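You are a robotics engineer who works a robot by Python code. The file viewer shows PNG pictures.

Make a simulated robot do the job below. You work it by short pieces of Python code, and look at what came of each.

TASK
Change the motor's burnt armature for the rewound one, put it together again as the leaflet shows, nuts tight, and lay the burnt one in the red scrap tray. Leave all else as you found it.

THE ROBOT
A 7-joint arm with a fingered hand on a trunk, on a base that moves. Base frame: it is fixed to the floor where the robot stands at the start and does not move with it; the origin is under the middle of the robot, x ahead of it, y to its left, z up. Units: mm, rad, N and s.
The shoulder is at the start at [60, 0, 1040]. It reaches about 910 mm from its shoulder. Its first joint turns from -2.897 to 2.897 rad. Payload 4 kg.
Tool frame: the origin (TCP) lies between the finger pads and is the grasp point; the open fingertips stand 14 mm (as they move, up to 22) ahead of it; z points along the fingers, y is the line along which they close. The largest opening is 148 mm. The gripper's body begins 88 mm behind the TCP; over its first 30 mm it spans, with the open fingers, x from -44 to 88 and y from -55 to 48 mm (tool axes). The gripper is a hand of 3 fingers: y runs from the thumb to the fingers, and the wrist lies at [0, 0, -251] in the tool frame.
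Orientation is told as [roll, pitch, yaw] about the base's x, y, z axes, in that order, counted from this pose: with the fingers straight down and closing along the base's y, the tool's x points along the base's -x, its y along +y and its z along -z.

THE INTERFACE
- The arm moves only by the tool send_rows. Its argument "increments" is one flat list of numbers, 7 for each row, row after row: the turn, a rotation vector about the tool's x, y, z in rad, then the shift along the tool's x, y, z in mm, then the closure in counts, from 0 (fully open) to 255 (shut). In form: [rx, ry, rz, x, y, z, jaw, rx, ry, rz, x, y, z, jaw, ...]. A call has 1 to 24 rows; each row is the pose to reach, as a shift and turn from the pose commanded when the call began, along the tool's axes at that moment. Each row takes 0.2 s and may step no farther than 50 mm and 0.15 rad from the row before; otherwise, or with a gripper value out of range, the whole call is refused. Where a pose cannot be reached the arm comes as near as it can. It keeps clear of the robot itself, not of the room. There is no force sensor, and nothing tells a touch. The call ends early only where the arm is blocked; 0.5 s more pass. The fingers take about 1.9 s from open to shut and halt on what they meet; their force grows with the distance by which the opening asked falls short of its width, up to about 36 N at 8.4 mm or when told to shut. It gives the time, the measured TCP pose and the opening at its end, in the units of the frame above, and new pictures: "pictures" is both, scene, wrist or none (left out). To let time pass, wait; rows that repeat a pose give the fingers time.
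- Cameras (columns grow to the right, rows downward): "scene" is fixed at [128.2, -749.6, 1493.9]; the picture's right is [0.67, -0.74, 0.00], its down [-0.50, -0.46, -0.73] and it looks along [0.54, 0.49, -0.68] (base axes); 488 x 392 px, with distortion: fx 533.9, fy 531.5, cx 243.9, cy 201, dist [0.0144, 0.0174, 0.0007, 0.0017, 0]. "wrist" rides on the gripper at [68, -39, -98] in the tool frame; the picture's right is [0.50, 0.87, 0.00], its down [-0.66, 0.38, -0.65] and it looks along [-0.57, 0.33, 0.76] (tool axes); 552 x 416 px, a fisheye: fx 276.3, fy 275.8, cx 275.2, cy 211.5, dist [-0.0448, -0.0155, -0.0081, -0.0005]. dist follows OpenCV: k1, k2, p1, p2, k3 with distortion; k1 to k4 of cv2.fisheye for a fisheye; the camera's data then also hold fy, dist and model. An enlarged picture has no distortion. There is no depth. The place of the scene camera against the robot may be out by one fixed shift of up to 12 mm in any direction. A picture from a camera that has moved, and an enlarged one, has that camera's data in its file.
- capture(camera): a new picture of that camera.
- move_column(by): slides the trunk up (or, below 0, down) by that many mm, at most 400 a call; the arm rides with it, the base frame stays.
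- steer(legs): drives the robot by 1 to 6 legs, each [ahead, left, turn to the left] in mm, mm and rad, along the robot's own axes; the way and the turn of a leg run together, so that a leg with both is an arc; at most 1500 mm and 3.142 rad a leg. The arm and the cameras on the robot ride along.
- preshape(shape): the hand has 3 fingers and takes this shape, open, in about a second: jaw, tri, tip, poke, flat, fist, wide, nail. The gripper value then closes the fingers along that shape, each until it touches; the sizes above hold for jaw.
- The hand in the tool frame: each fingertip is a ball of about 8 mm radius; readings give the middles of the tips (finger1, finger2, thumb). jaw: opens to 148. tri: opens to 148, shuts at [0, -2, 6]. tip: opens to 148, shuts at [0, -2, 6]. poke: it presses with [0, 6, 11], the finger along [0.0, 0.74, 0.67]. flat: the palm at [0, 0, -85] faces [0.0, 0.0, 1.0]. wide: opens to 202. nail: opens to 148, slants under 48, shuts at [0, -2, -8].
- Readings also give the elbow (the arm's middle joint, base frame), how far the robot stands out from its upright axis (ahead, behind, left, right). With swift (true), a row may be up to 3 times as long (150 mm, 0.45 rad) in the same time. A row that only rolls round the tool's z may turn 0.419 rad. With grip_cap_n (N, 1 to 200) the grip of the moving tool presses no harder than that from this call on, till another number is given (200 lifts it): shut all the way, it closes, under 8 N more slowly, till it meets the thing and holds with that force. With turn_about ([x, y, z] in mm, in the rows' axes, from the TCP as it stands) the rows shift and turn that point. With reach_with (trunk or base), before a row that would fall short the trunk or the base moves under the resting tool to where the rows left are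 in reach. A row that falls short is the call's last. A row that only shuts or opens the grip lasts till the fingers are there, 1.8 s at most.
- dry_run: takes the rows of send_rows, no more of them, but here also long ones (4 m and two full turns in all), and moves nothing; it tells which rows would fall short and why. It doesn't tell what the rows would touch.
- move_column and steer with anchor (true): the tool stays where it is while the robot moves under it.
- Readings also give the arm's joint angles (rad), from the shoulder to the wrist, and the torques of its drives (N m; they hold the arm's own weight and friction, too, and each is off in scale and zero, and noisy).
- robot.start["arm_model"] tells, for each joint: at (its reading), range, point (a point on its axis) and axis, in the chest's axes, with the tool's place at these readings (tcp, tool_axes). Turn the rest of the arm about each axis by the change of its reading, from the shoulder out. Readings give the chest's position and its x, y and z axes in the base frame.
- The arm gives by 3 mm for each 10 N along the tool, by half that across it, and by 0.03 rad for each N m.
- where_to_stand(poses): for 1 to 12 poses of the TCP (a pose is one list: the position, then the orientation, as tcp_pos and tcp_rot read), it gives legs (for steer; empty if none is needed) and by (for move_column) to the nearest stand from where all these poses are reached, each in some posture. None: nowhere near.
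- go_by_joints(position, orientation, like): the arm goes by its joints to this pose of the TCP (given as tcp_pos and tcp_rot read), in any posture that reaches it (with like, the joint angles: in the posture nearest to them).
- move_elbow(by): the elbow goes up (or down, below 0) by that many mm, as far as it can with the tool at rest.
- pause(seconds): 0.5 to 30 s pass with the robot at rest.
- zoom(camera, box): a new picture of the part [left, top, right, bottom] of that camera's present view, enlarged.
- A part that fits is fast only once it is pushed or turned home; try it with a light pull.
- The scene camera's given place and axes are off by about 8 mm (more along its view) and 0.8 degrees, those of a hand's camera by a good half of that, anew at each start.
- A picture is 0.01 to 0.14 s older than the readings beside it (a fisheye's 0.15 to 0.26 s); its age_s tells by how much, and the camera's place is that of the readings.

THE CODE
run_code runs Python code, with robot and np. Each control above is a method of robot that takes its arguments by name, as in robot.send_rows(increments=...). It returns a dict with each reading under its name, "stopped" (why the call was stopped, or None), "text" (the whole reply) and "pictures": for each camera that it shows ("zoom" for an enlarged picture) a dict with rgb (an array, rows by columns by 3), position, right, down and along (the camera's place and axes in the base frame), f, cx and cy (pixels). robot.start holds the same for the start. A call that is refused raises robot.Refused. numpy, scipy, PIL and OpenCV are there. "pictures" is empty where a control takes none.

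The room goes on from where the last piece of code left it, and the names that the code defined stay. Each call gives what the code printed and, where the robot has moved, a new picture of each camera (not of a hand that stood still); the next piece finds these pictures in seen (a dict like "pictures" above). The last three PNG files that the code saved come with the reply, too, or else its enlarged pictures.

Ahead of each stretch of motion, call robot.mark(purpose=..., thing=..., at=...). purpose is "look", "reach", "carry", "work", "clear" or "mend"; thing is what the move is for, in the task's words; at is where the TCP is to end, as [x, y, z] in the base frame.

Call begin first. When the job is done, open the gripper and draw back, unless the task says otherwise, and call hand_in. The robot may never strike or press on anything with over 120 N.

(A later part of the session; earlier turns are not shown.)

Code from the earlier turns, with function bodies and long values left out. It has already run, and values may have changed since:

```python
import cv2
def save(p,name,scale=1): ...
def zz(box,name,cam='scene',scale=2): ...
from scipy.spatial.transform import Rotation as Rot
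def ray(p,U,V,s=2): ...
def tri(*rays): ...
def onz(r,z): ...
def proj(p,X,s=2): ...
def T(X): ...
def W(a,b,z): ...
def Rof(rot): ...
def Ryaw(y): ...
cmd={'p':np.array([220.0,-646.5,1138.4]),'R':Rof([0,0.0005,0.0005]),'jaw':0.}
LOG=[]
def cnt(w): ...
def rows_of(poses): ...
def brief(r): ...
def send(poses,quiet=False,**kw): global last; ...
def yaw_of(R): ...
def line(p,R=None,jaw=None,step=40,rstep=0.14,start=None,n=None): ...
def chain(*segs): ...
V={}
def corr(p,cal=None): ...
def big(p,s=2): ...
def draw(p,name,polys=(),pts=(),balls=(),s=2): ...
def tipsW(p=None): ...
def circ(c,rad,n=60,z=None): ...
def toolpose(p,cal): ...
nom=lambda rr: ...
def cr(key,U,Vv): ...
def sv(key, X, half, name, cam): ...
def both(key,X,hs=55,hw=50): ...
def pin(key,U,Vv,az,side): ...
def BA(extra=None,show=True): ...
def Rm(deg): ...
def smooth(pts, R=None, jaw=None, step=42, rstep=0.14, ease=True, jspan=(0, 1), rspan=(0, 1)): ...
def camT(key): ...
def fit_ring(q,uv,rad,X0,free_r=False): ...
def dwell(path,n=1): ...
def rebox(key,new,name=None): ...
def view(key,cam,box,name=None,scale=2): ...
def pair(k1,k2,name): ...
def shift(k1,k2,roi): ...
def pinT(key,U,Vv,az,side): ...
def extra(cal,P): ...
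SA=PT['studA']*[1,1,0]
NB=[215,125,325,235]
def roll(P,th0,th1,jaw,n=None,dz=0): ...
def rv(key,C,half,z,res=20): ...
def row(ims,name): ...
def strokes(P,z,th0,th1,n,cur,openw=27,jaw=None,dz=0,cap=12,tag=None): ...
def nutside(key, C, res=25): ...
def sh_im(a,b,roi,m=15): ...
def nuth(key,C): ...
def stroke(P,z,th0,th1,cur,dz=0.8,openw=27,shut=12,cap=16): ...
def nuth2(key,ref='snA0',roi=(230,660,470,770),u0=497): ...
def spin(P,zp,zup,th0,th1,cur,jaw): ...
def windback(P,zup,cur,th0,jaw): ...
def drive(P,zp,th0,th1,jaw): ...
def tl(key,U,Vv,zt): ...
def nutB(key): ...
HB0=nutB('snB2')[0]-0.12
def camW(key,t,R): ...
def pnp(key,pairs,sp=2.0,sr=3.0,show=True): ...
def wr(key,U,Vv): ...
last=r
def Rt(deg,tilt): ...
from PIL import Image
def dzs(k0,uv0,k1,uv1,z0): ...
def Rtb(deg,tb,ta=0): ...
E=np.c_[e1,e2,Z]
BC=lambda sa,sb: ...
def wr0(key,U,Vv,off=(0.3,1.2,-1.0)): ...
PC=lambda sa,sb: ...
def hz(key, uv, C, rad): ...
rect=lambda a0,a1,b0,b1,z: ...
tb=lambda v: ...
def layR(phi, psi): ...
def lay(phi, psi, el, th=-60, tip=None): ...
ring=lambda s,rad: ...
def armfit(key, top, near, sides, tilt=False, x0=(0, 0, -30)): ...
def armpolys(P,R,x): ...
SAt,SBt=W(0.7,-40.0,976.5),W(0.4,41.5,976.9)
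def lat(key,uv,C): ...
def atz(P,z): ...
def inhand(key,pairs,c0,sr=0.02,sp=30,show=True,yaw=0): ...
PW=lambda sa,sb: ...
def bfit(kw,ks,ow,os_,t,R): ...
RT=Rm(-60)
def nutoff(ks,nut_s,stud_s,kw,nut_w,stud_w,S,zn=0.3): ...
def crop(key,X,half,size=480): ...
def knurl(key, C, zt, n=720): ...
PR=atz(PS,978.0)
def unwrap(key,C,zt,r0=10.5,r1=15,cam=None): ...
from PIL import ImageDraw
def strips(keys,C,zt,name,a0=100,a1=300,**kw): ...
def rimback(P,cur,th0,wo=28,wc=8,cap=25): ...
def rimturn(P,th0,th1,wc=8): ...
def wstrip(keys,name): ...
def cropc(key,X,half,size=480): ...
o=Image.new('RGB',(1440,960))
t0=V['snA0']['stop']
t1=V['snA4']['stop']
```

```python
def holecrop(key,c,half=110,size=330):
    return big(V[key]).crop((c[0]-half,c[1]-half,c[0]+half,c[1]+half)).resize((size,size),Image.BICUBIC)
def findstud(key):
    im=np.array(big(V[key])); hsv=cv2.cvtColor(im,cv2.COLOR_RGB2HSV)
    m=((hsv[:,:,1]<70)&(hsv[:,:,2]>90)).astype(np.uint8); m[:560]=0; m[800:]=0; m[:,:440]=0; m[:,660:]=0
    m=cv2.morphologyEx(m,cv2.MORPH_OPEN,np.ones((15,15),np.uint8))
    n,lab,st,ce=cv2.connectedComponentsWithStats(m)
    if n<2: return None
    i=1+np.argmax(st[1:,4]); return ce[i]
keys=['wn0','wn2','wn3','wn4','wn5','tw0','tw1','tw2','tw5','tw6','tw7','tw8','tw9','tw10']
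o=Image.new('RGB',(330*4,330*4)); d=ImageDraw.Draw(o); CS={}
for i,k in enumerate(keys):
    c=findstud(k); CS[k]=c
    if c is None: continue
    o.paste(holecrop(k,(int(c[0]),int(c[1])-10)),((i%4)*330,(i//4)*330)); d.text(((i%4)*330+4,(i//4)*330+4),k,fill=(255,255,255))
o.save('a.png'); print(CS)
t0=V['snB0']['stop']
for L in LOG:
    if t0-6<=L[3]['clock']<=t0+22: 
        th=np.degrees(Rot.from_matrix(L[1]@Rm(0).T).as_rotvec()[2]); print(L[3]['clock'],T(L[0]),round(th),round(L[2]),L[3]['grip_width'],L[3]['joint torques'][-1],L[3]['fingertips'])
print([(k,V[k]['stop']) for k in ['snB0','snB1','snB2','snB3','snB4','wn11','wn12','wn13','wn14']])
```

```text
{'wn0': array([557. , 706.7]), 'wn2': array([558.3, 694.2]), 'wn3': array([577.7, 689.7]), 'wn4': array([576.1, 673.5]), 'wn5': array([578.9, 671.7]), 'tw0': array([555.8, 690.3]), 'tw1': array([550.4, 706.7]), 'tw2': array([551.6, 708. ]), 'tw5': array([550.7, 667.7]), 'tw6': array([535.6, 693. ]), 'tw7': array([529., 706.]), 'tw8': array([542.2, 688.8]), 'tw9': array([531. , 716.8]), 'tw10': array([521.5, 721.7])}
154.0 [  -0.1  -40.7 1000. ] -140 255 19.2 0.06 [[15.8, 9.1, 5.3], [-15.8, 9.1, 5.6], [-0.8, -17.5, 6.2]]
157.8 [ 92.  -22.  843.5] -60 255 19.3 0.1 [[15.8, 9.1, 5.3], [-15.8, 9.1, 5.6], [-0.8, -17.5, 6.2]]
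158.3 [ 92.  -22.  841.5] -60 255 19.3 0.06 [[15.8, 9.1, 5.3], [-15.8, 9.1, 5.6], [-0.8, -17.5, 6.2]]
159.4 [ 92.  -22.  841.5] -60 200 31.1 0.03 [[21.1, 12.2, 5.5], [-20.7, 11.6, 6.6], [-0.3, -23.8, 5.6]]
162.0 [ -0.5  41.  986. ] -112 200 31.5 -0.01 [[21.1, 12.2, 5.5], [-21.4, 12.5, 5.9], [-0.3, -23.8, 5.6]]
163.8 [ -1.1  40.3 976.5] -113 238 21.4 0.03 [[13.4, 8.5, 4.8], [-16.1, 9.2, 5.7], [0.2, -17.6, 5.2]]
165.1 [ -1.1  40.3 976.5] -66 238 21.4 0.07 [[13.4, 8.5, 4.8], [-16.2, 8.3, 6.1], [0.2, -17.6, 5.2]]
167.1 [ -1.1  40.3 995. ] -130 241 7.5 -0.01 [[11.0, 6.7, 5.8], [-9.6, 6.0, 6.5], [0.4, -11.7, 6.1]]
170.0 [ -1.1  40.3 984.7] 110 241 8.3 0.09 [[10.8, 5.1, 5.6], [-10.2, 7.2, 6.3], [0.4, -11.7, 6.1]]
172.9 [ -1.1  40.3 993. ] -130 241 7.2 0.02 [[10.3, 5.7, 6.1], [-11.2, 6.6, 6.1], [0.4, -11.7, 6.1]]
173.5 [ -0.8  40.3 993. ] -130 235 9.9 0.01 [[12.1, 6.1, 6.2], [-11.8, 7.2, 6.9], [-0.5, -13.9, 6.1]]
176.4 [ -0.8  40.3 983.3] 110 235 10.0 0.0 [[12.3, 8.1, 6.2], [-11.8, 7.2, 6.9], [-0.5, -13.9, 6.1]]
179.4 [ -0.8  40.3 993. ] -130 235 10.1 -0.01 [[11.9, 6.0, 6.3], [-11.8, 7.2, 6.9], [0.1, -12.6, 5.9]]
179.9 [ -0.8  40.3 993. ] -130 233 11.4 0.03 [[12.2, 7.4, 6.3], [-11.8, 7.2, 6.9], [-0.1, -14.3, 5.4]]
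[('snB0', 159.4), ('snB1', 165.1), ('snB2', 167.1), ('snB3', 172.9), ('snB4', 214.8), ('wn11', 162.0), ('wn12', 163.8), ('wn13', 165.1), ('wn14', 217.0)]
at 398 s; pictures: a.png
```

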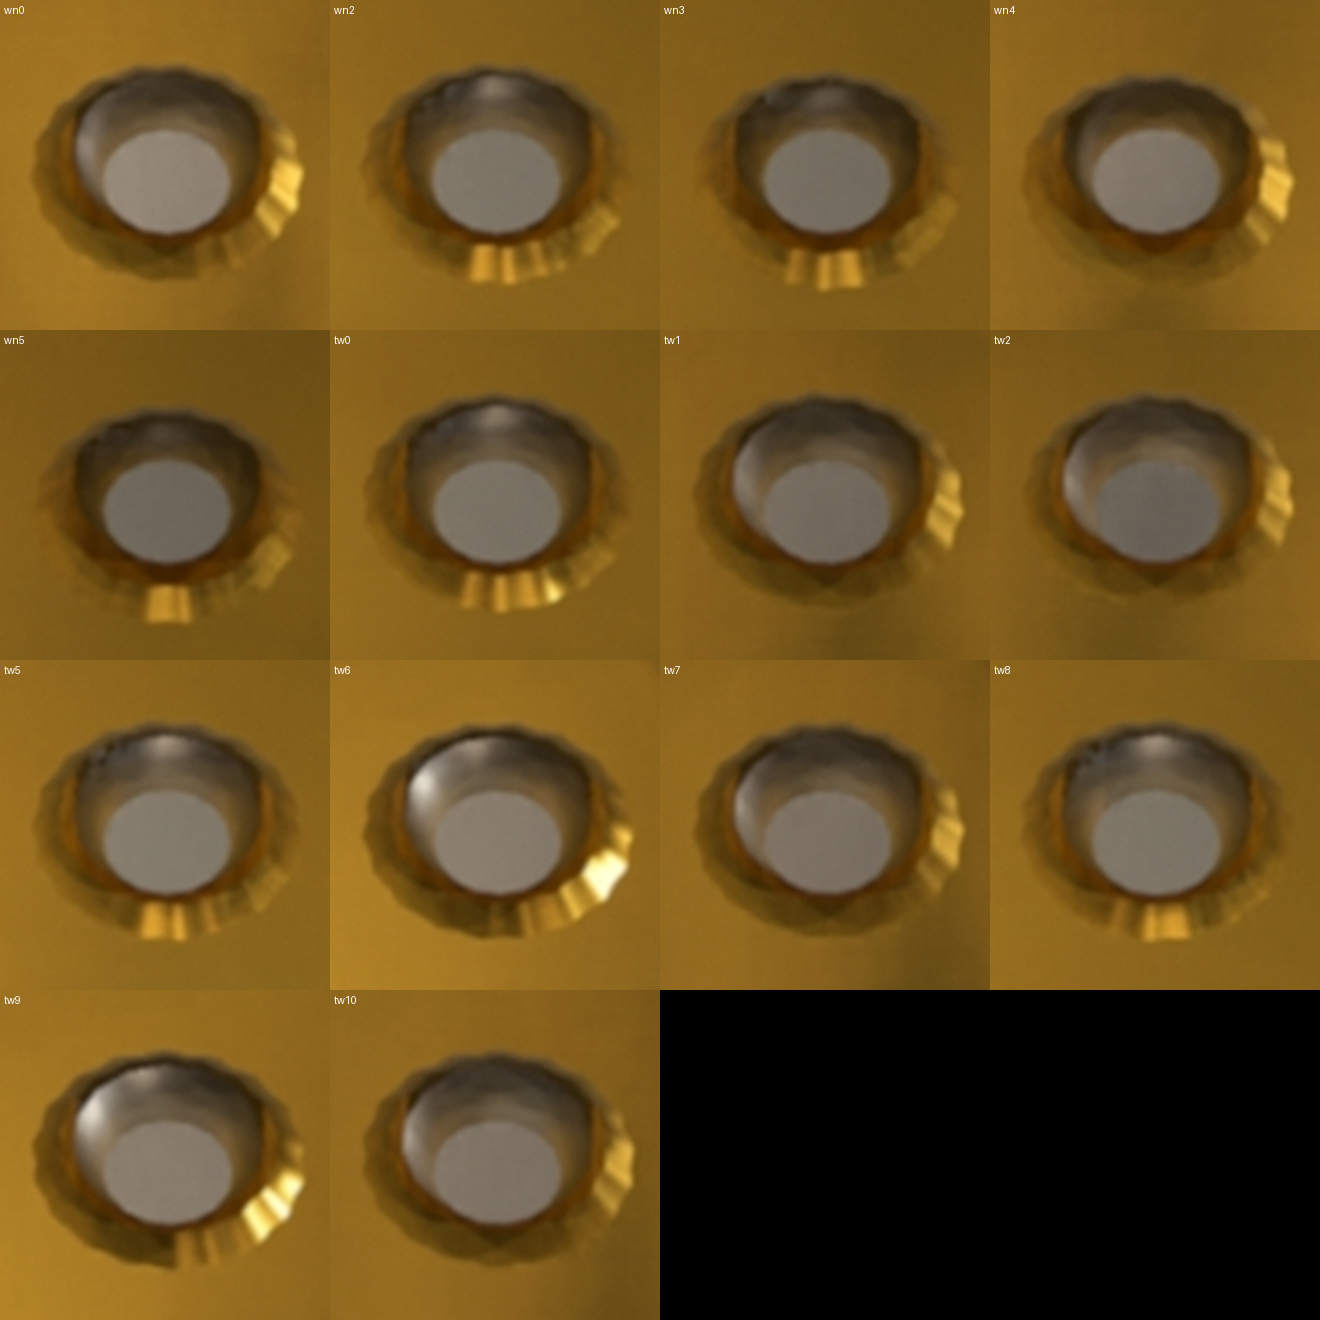

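```python
def depth(key,show=False):
    # middle of the nut's countersink against the middle of the stud's end, along the picture's vertical (mm; more = nut deeper)
    im=np.array(big(V[key])).astype(float); c=findstud(key)
    g=im.mean(2); s=(im[:,:,0]-im[:,:,2])
    u=int(round(c[0])); 
    col=s[:,u-12:u+13].mean(1); v=int(c[1])
    seg=col[v-95:v-55]; d=np.gradient(seg); k=np.argmin(np.convolve(d,[1,2,1],'same')); w=np.clip(-d[max(0,k-5):k+6],0,None); vt=v-95+(np.arange(max(0,k-5),max(0,k-5)+len(w))*w).sum()/w.sum()
    seg=im[v+15:v+50,u-8:u+9,2].mean(1); d=np.gradient(seg); k=np.argmin(d); w=np.clip(-d[max(0,k-4):k+5],0,None); vb=v+15+(np.arange(max(0,k-4),max(0,k-4)+len(w))*w).sum()/w.sum()
    return round((vb-vt)/12.6,2)
print({k:depth(k) for k in keys})
for L in LOG:
    if 325<=L[3]['clock']<=384: 
        th=np.degrees(Rot.from_matrix(L[1]@Rm(0).T).as_rotvec()[2]); print(L[3]['clock'],T(L[0]),round(th),round(L[2]),L[3]['grip_width'],np.round(E.T@(np.array(L[3]['tcp_pos'])-L[0]),1))
print([(k,V[k]['stop']) for k in ['wr1','wr2','wr3','wr4','wr5','wr6','wr7','wr8','wr9','wr10','wr11','wn11','wn12','wn13']])
```

```text
{'wn0': np.float64(8.8), 'wn2': np.float64(8.79), 'wn3': np.float64(8.4), 'wn4': np.float64(8.33), 'wn5': np.float64(8.18), 'tw0': np.float64(8.86), 'tw1': np.float64(8.88), 'tw2': np.float64(8.83), 'tw5': np.float64(8.98), 'tw6': np.float64(8.9), 'tw7': np.float64(8.9), 'tw8': np.float64(9.11), 'tw9': np.float64(9.07), 'tw10': np.float64(9.05)}
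326.4 [   9.7   -0.6 1009. ] 0 186 52.3 [-0.4  0.1 -1.8]
327.8 [ 10.6  -0.4 995.5] 0 186 52.3 [-0.1  1.1 -1. ]
330.0 [ 10.4  -0.4 964.2] 0 186 51.1 [-1.5  0.8 -0.7]
331.5 [ 10.4  -0.4 974. ] 0 138 67.7 [-1.8  1.4 -2. ]
335.3 [ 92.3 -23.6 865. ] -60 190 38.1 [-0.3  3.4 -2.3]
336.5 [ 93.8 -24.4 843.5] -60 202 29.5 [ 0.2  2.3 -0.6]
337.4 [ 93.8 -24.4 843.5] -60 255 20.7 [ 0.1  2.2 -0.6]
338.4 [ 93.8 -24.4 855.5] -60 255 20.6 [-0.6  0.4 -2.2]
339.2 [ 93.8 -24.4 867.5] -60 255 20.6 [-1.2  0.8 -2.8]
342.9 [  0.1 -41.6 996. ] -10 255 19.0 [-0.6  1.1 -1.8]
344.4 [ -0.2 -42.2 982.6] -10 255 19.2 [0.1 1.3 0.5]
345.5 [  0.2 -41.9 981.4] -58 255 20.6 [-1.1  2.6 -1.1]
348.7 [  0.6 -41.7 997.5] 115 233 13.5 [-0.1  2.4 -1.9]
351.6 [  0.6 -41.7 986.3] -130 233 12.1 [-1.3 -0.2  2.8]
354.5 [  0.6 -41.7 995.7] 115 233 13.1 [-2.1  1.6 -1.4]
357.5 [  0.6 -41.7 985. ] -130 233 13.9 [-1.6  0.2  2.8]
360.3 [  0.6 -41.7 994.7] 115 233 13.1 [-0.7  1.8 -2.1]
363.1 [  0.6 -41.7 984. ] -130 233 12.2 [-1.3  0.9  2.3]
365.9 [  0.6 -41.7 994. ] 115 233 12.9 [ 0.1  1.5 -1.5]
368.7 [  0.6 -41.7 983.3] -130 233 12.4 [-0.6  0.6  4. ]
371.8 [  0.6 -41.7 993.3] 115 233 13.0 [-1.1  1.5 -2.1]
374.7 [  0.6 -41.7 982.6] -130 233 12.2 [-0.1  0.9  3.5]
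377.6 [  0.6 -41.7 993.1] 115 233 12.2 [-0.7  2.  -1.3]
380.5 [  0.6 -41.7 982. ] -130 233 12.0 [-1.   1.5  2.9]
383.7 [  0.6 -41.7 978. ] -7 241 17.0 [-0.2  1.2 -2.2]
[('wr1', 335.3), ('wr2', 336.5), ('wr3', 337.4), ('wr4', 338.4), ('wr5', 339.2), ('wr6', 342.9), ('wr7', 344.4), ('wr8', 348.7), ('wr9', 351.6), ('wr10', 374.7), ('wr11', 380.5), ('wn11', 162.0), ('wn12', 163.8), ('wn13', 165.1)]
at 398 s; pictures: none, as the robot has not moved
```

```python
def phase(key,C,zt,a0,a1,pitch=18.3):
    # phase of the knurl from the inner edge of its bright bevel
    im=unwrap(key,C,zt,r0=9.5,r1=15.5).astype(float)[:,int(a0*4):int(a1*4)]
    return im
robot.mark(purpose='work',thing='right knurled nut',at=[float(x) for x in PR])
rimback(PR,-59,-5)
view('tA11','scene',V['tA0']['box']); view('tw11','wrist',NB)
ks=['tA11']; kw=['tw11']
for i,(a,b) in enumerate([(-5,-18),(-18,-31),(-31,-44)]):
    rimturn(PR,a,b)
    view('tA%d'%(12+i),'scene',V['tA0']['box']); view('tw%d'%(12+i),'wrist',NB,'c.png'); ks.append('tA%d'%(12+i)); kw.append('tw%d'%(12+i))
strips(['tA10']+ks,SAt,976.1,'a.png',a0=120,a1=300,r0=9.5,r1=15.5)
wstrip(kw,'b.png'); print({k:depth(k) for k in kw})
```

```text
th -18 rot [-0.001, -0.002, -2.052] w 27.1 tau7 0.03 [[13.4, 6.3, 3.4], [-10.9, 12.3, 4.1], [-0.1, -18.5, 4.5]]
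th -31 rot [0.003, 0.007, -2.276] w 25.9 tau7 0.3 [[13.2, 2.5, 1.5], [-7.9, 11.3, 3.1], [-0.5, -13.8, 1.7]]
th -44 rot [-0.001, 0.001, -2.499] w 25.9 tau7 0.19 [[13.9, 2.9, 2.7], [-7.9, 11.3, 3.1], [-0.5, -13.8, 1.7]]
{'tw11': np.float64(9.13), 'tw12': np.float64(9.08), 'tw13': np.float64(9.1), 'tw14': np.float64(9.09)}
at 402 s; pictures: scene, wrist, c.png, a.png, b.png
```

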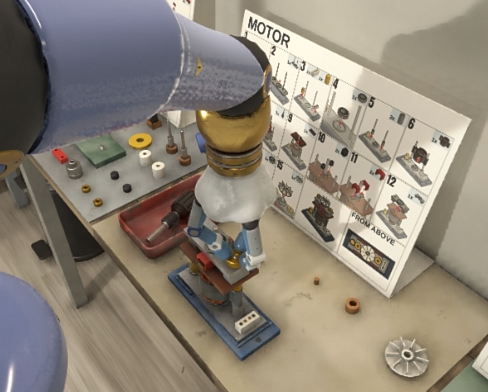

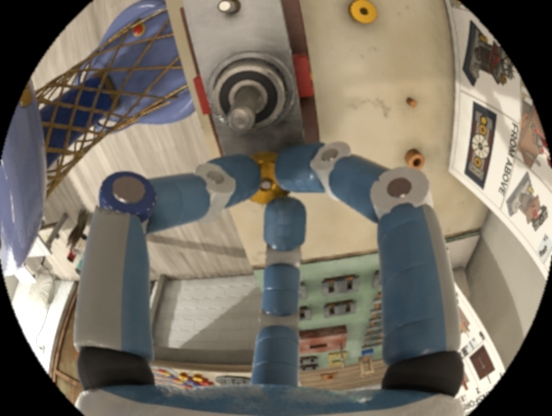

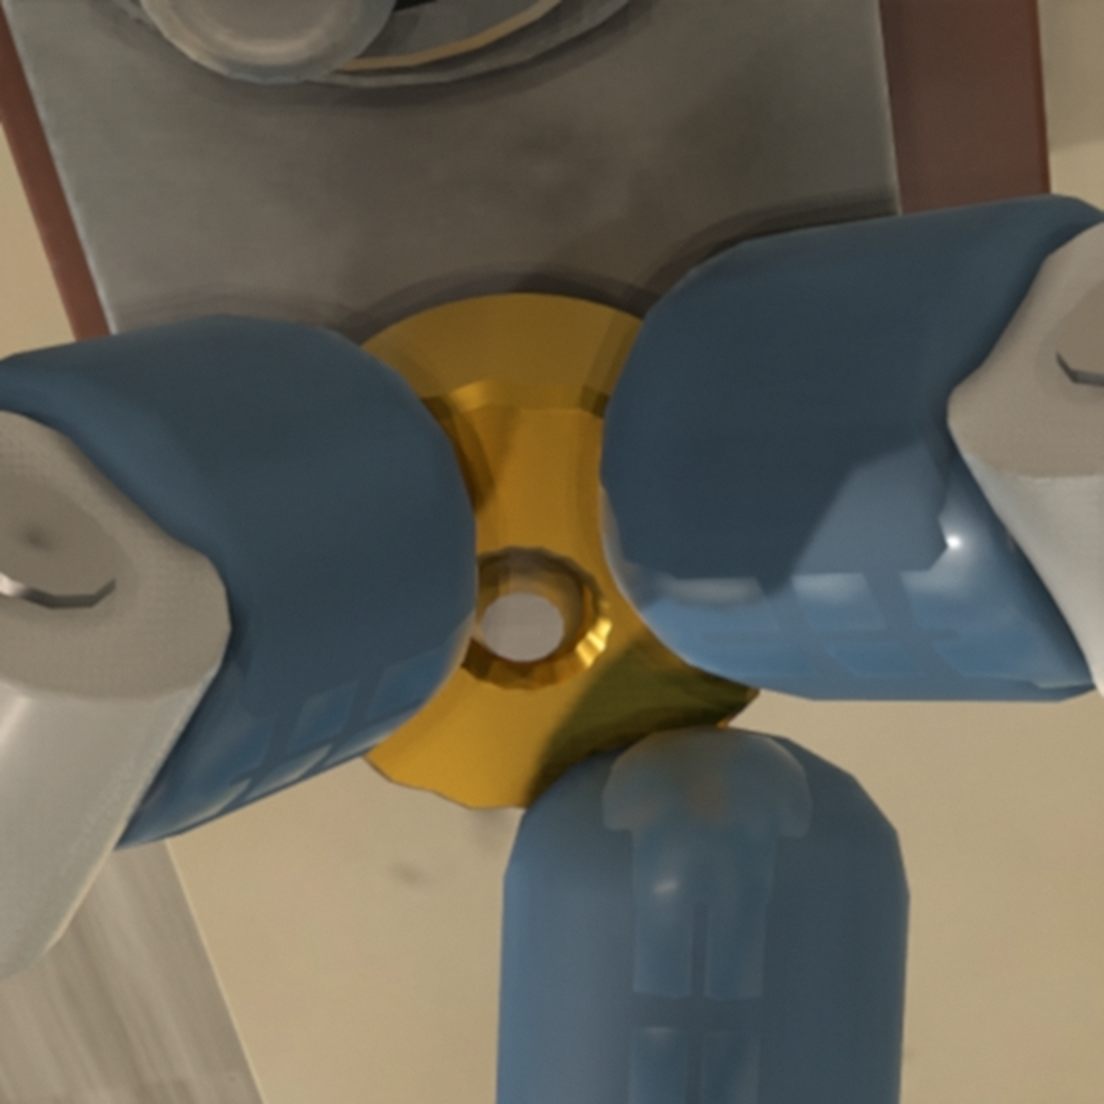

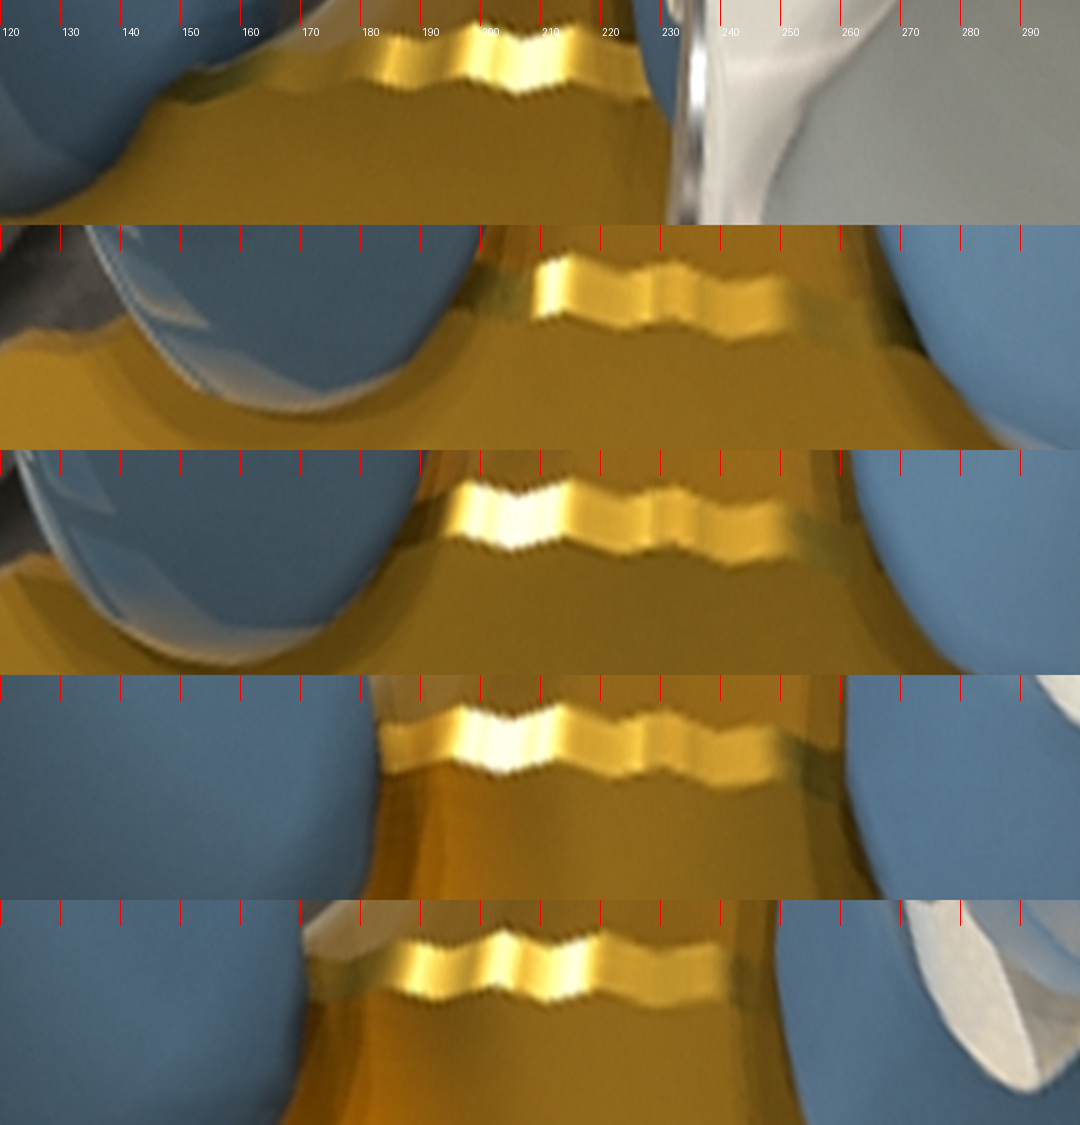

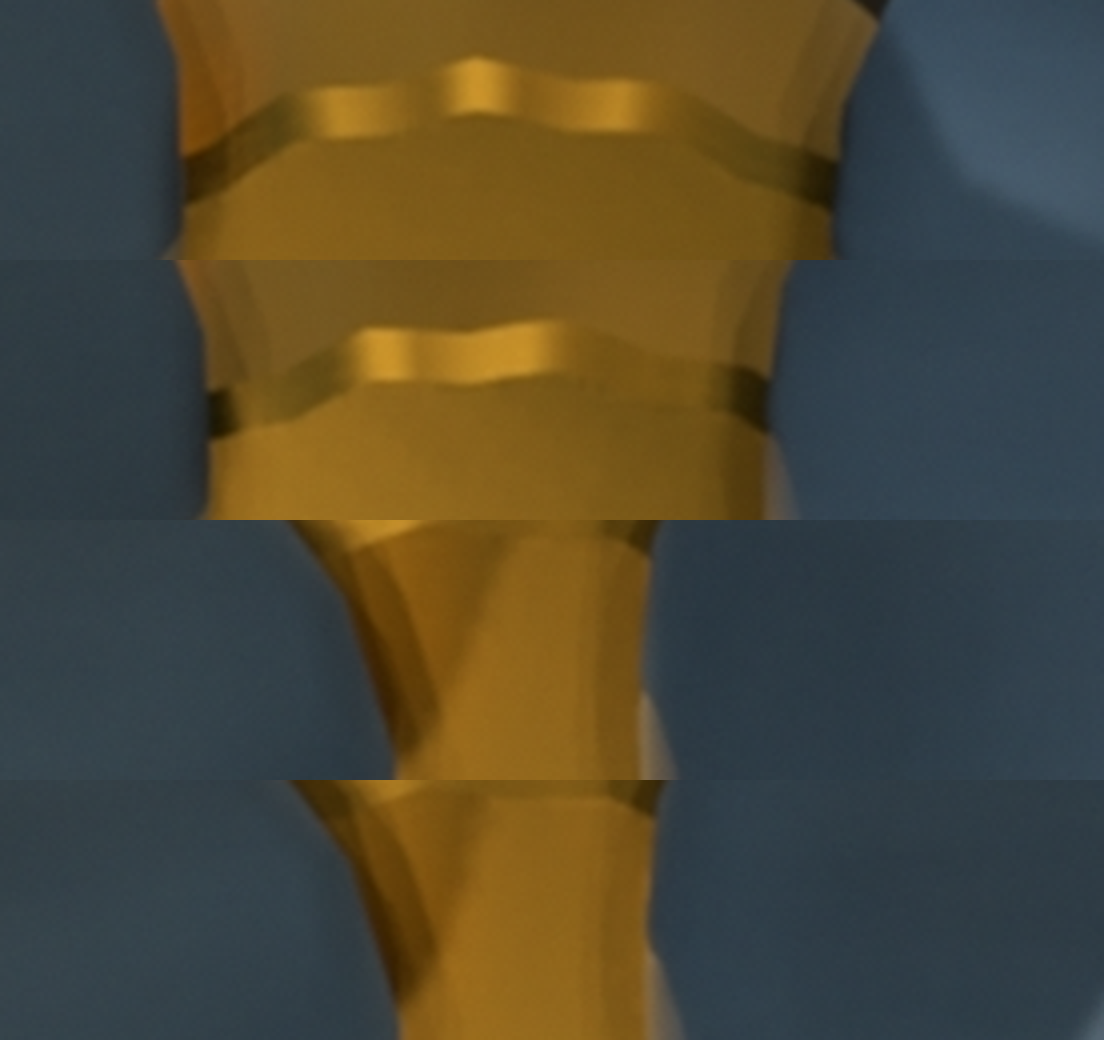

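```python
robot.mark(purpose='clear',thing='right knurled nut',at=[float(x) for x in atz(PR,1000)])
send([(atz(PR,982),Rm(-44),cnt(28))],quiet=True)
HB=W(93,33.6,865)
robot.mark(purpose='reach',thing='left knurled nut',at=[float(x) for x in HB])
path=smooth([atz(PR,1022),W(93,33.6,1018),HB],RT,cnt(38),step=40,rspan=(0.15,0.6),jspan=(0.2,0.6))
send(dwell(path))
view('wu1','wrist',NB,'a.png'); sv('su1',W(93,35.5,845),45,'b.png','scene'); view('tA15','scene',V['tA0']['box'],'c.png')
```

```text
t 405.3 stop None tcp [549.7, -375.5, 864.0] rot [0.001, -0.003, -2.789] w 37.6 
 tips [[22.9, 12.2, 6.2], [-23.4, 13.0, 5.7], [0.0, -27.3, 5.5]] 
 q [-2.347, -1.012, -2.224, 1.782, -1.023, 0.909, 1.82] tau [-0.58, 21.17, 3.49, -2.66, -0.14, -0.07, 0.13] elbow [314.2, -500.4, 1296.2] 
 cmd [ 550.1 -376.9  865. ] err [-0.4  1.4 -1. ]
at 405 s; pictures: scene, wrist, a.png, b.png, c.png
```

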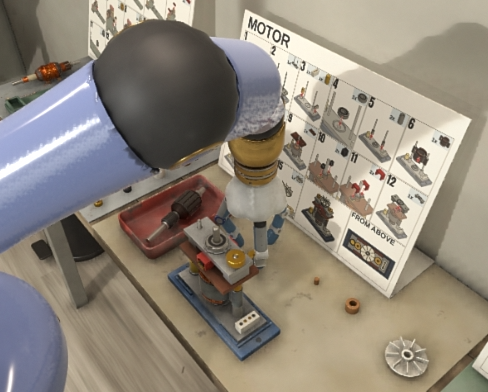

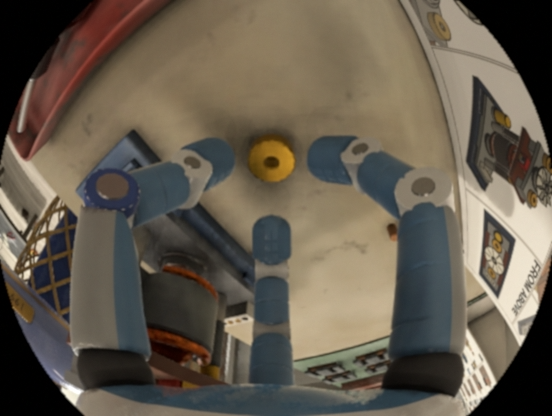

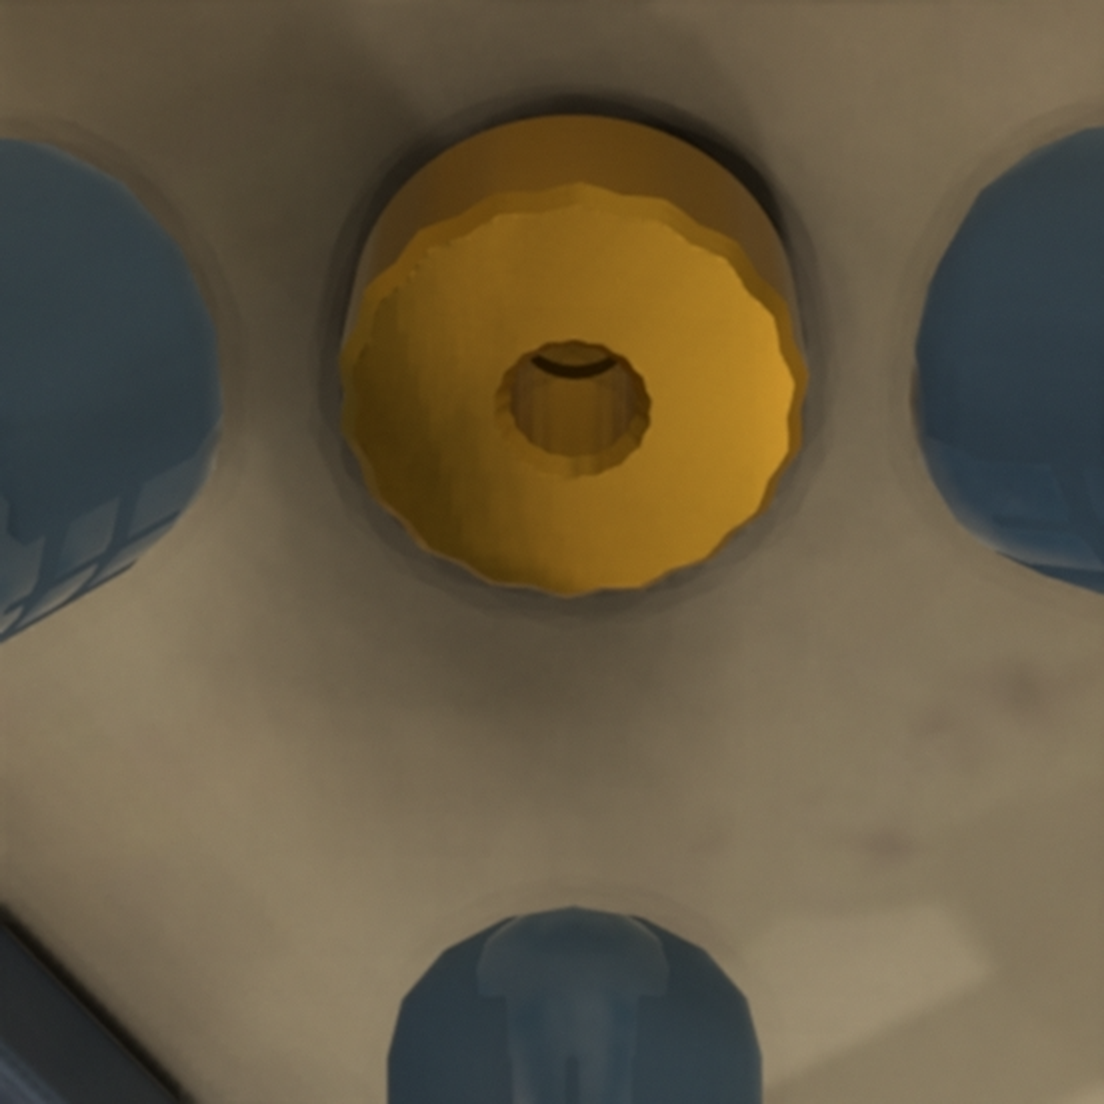

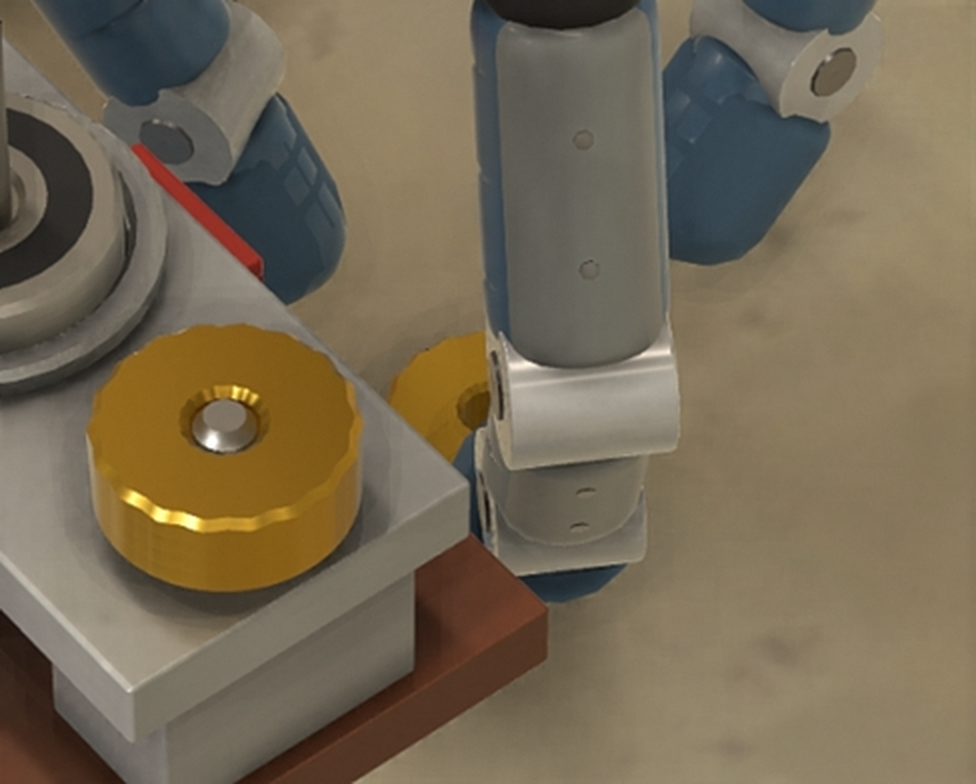

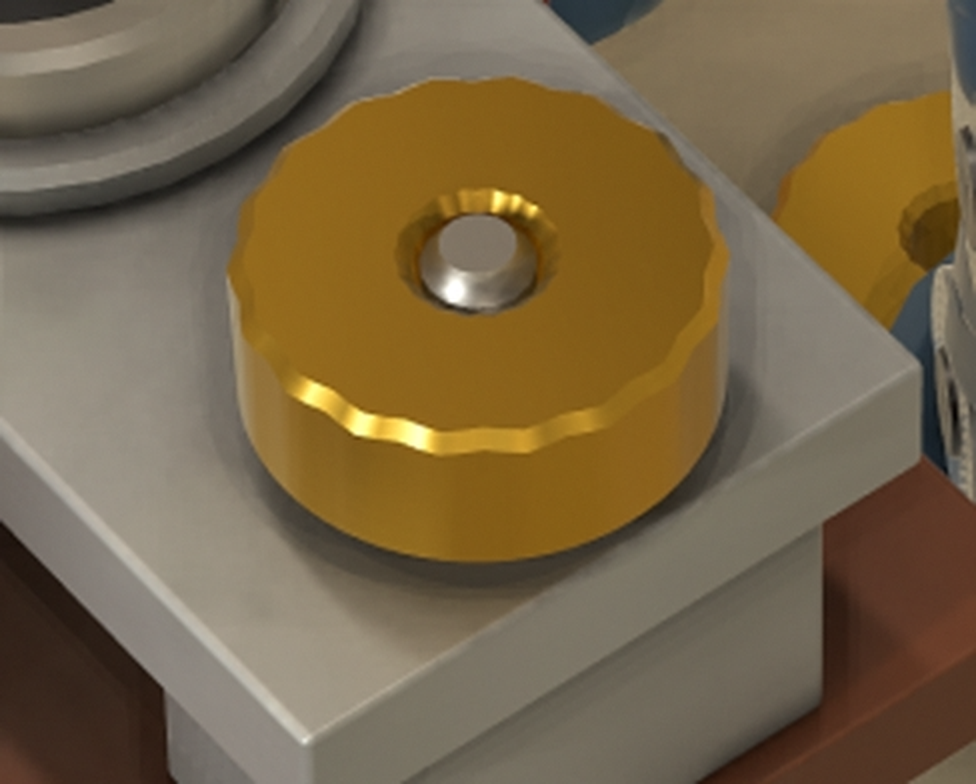

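```python
o_=tl('wu1',573,409,20.8); print('nut in tool',o_)
d=cmd['R']@np.array([o_[0]-0.48,o_[1]+0.28,0]); print('shift',E.T@d)
PG=atz(cmd['p']+d,843.5); print(T(PG))
assert np.linalg.norm(d)<4
robot.mark(purpose='reach',thing='left knurled nut',at=[float(x) for x in PG])
send(line(atz(PG,853),jaw=cnt(33),n=1)+[(atz(PG,846),RT,cnt(31)),(PG,RT,cnt(31)),(PG,RT,255)],grip_cap_n=7)
view('wu2','wrist',NB,'a.png')
o=Image.new('RGB',(1104,552)); o.paste(big(V['wr3']).resize((552,552)),(0,0)); o.paste(big(V['wu2']).resize((552,552)),(552,0)); o.save('b.png')
```

```text
nut in tool [ 2.3 -0.7 20.8]
shift [1.4 1.3 0. ]
[ 94.4  34.9 843.5]
t 406.9 stop None tcp [551.7, -375.9, 842.7] rot [0.001, -0.003, -2.788] w 26.0 
 tips [[14.7, 7.7, 5.8], [-14.9, 9.1, 4.7], [0.5, -19.5, 4.8]] 
 q [-2.36, -1.059, -2.241, 1.772, -1.073, 0.892, 1.847] tau [-0.78, 21.44, 3.73, -2.16, -0.1, -0.07, 0.08] elbow [319.4, -505.6, 1282.4] 
 cmd [ 551.7 -375.9  843.5] err [ 0.  -0.  -0.8]
at 407 s; pictures: scene, wrist, a.png, b.png
```

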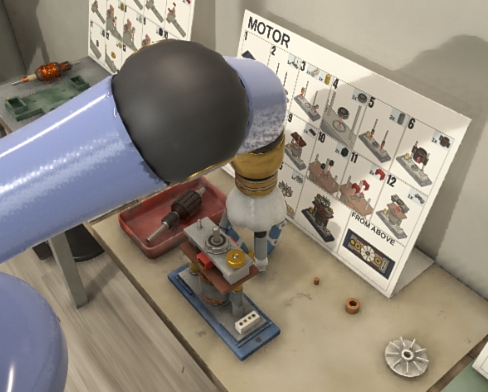

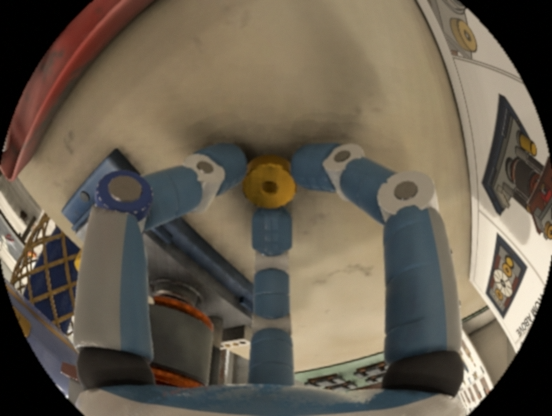

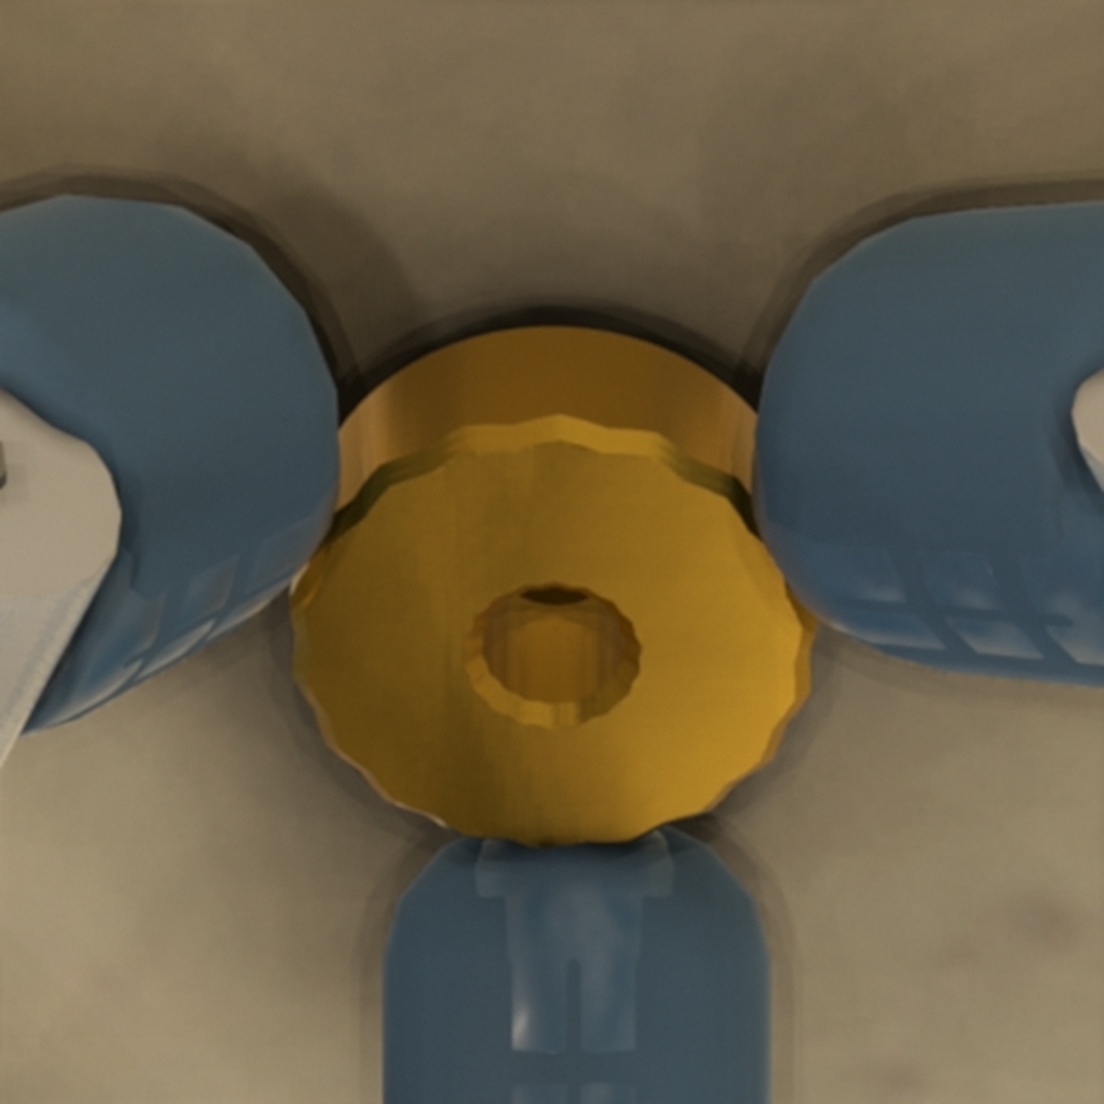

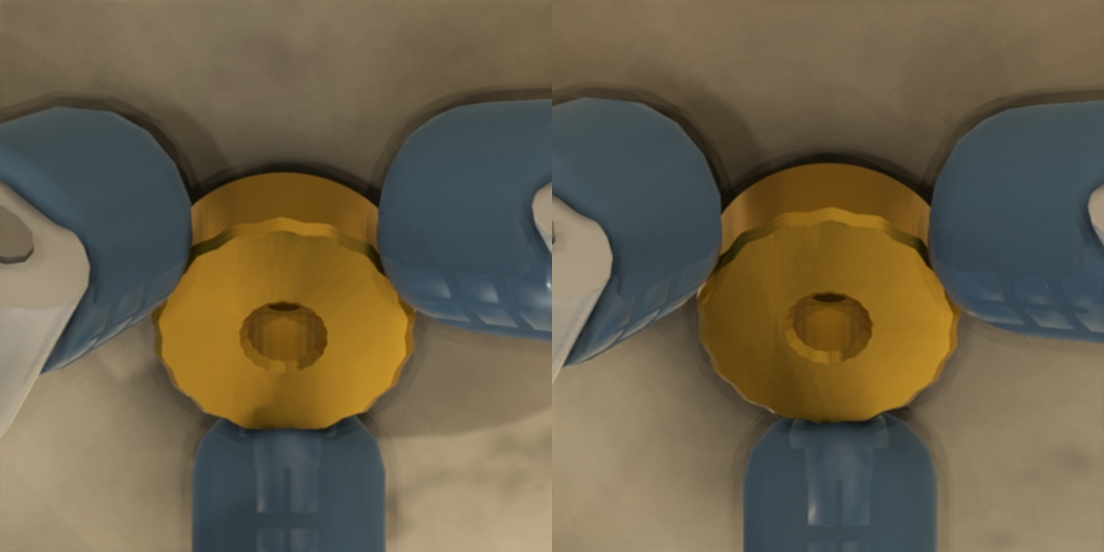

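```python
RB=Rm(10)
HB=atz(SBt,996)-RB@np.array([0.9,-0.4,0])-np.array([0,1.3,0])+W(-0.5,0,0)-W(0,0,0); print(T(HB))
robot.mark(purpose='carry',thing='left knurled nut',at=[float(x) for x in atz(HB,982.6)])
send([(atz(PG,850),RT,255),(atz(PG,860),RT,255)]+smooth([atz(PG,1008),atz(HB,1008),HB],RB,step=36,rspan=(0.25,0.85)) if False else [(atz(PG,850),RT,255),(atz(PG,860),RT,255)],quiet=True,grip_cap_n=7)
print(last['grip_width'])
assert 16<last['grip_width']<28
send(dwell(smooth([atz(PG,1010),atz(HB,1010),HB],RB,step=36,rspan=(0.25,0.85))))
view('wu3','wrist',NB,'a.png'); sv('su3',atz(SBt,982),25,'b.png','scene')
```

```text
[  0.7  39.4 996. ]
25.2
t 412.0 stop None tcp [460.5, -354.9, 994.7] rot [0.0, 0.0, -1.566] w 24.9 
 tips [[15.0, 7.7, 4.7], [-14.9, 9.1, 4.7], [0.0, -18.9, 5.5]] 
 q [-1.944, -0.883, -1.67, 2.096, -0.983, 1.175, 0.74] tau [0.12, 14.5, 3.99, -2.9, -0.03, 0.09, 0.02] elbow [212.3, -539.9, 1351.8] 
 cmd [ 460.1 -355.5  996. ] err [ 0.4  0.6 -1.3]
at 412 s; pictures: scene, wrist, a.png, b.png
```

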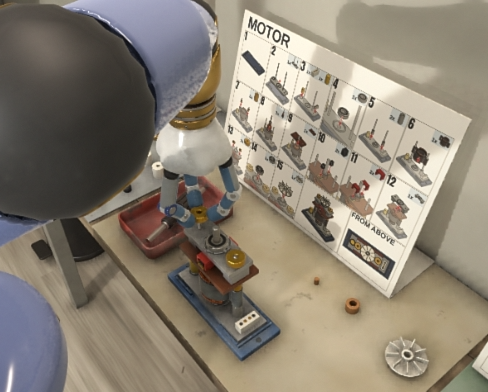

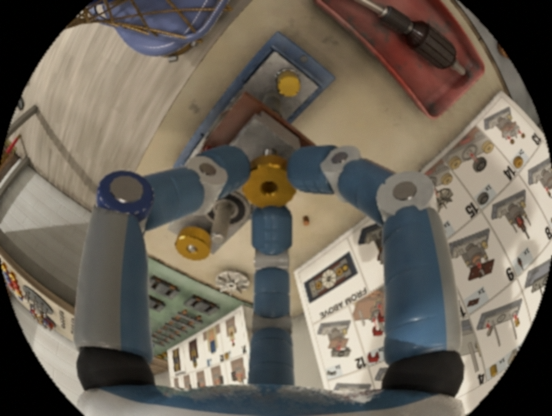

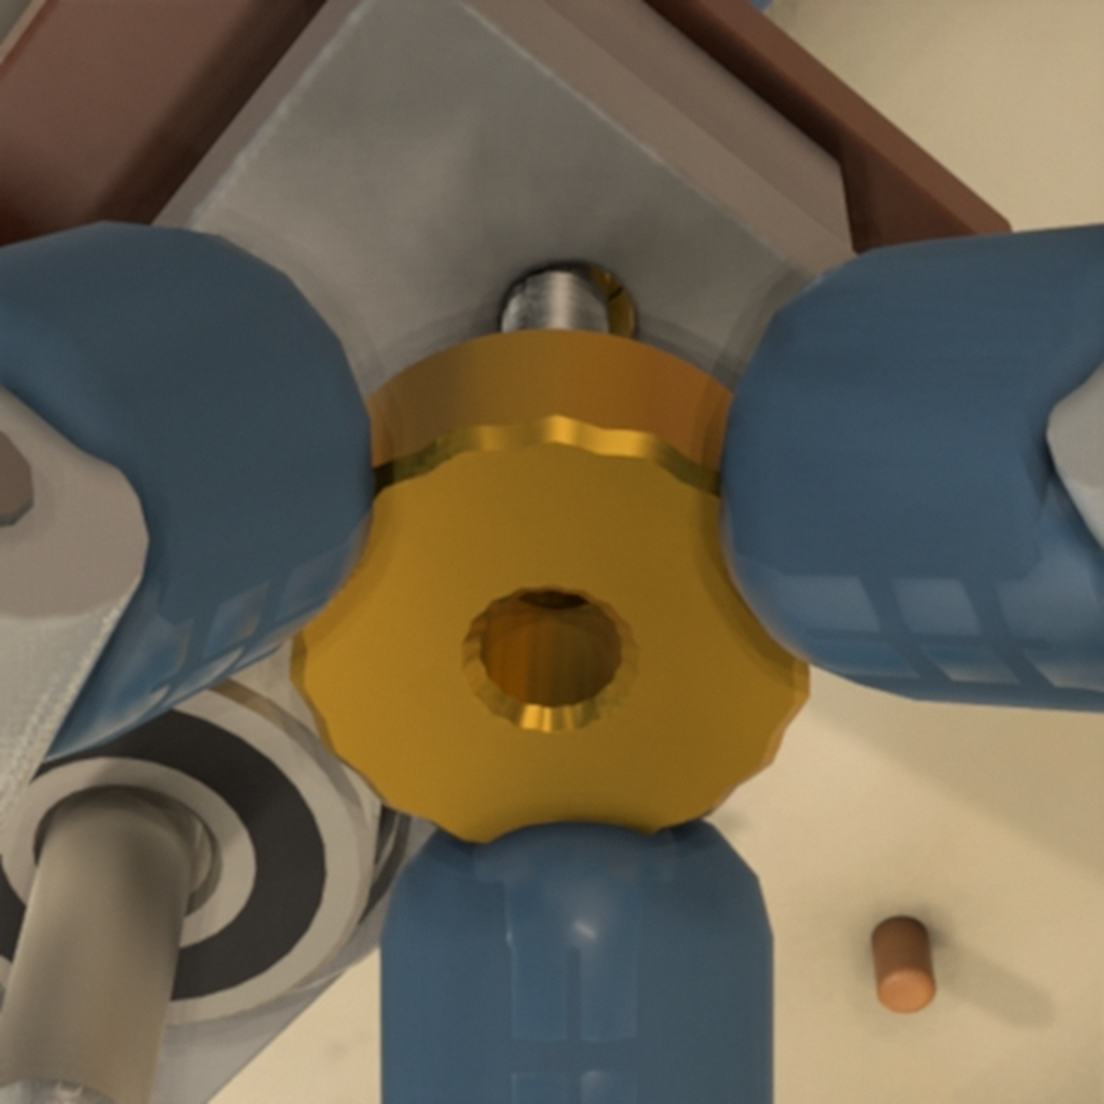

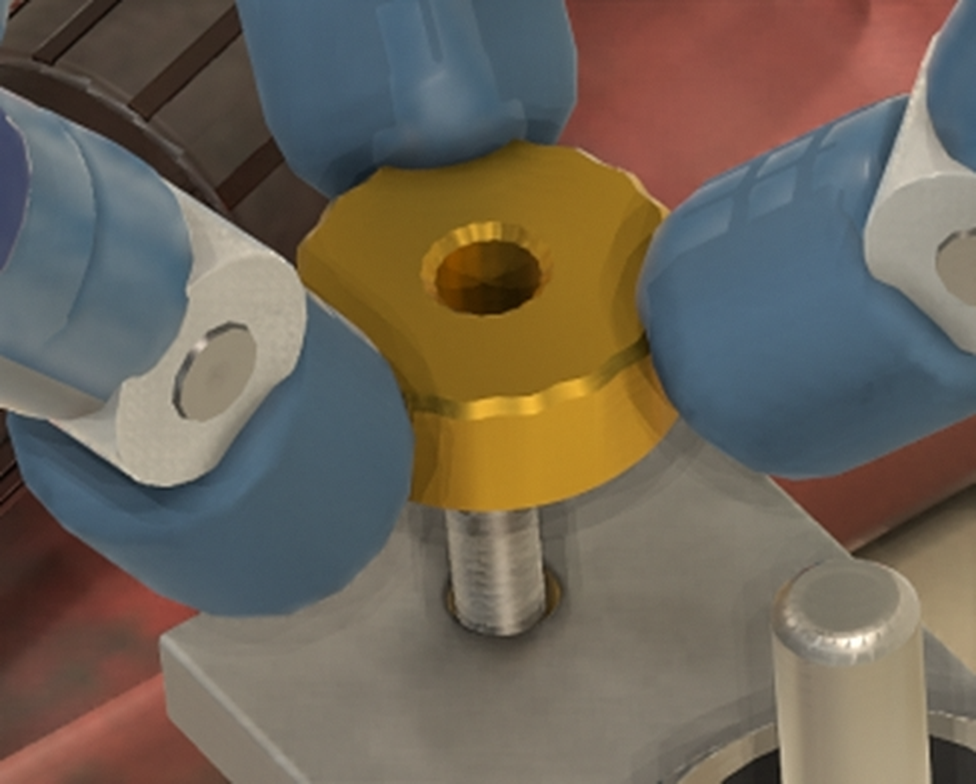

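```python
off=nutoff('su3',(487,268),(498,598),'wu3',(550,659),(555,310,962.3),SBt,zn=0.8)
print('stud by scene',T(onz(cr('su3',498,598),962.3)), 'shaft',T(onz(cr('su3',848,597),996.4)))
assert np.linalg.norm(off)<2.5
PL=cmd['p']-off; print(T(PL))
send(dwell([(atz(PL,993.5),RB,255),(atz(PL,990),RB,255),(atz(PL,986),RB,255),(atz(PL,982.6),RB,255)]),grip_cap_n=7)
view('wu4','wrist',NB,'a.png'); view('su4','scene',V['snB0']['box'],'b.png')
print('height over seat',nutB('su4')[0]-HB0)
```

```text
lateral scene 1.30 wrist 0.25 nut minus stud (a,b) [ 1.  -0.8  0. ] radial by wrist -1.18
stud by scene [  0.2  42.3 962.3] shaft [ -0.4   0.2 996.4]
[ -0.3  40.2 996. ]
t 413.1 stop None tcp [458.8, -353.8, 980.6] rot [0.0, 0.002, -1.567] w 24.9 
 tips [[14.6, 9.0, 5.0], [-14.9, 9.1, 4.7], [0.0, -18.9, 5.5]] 
 q [-1.958, -0.904, -1.695, 2.114, -1.018, 1.155, 0.766] tau [0.32, 14.0, 3.54, -1.91, 0.0, 0.09, 0.1] elbow [219.9, -542.9, 1344.4] 
 cmd [ 459.2 -354.5  982.6] err [-0.4  0.7 -2. ]
height over seat 8.687553033537519
at 413 s; pictures: scene, wrist, a.png, b.png
```

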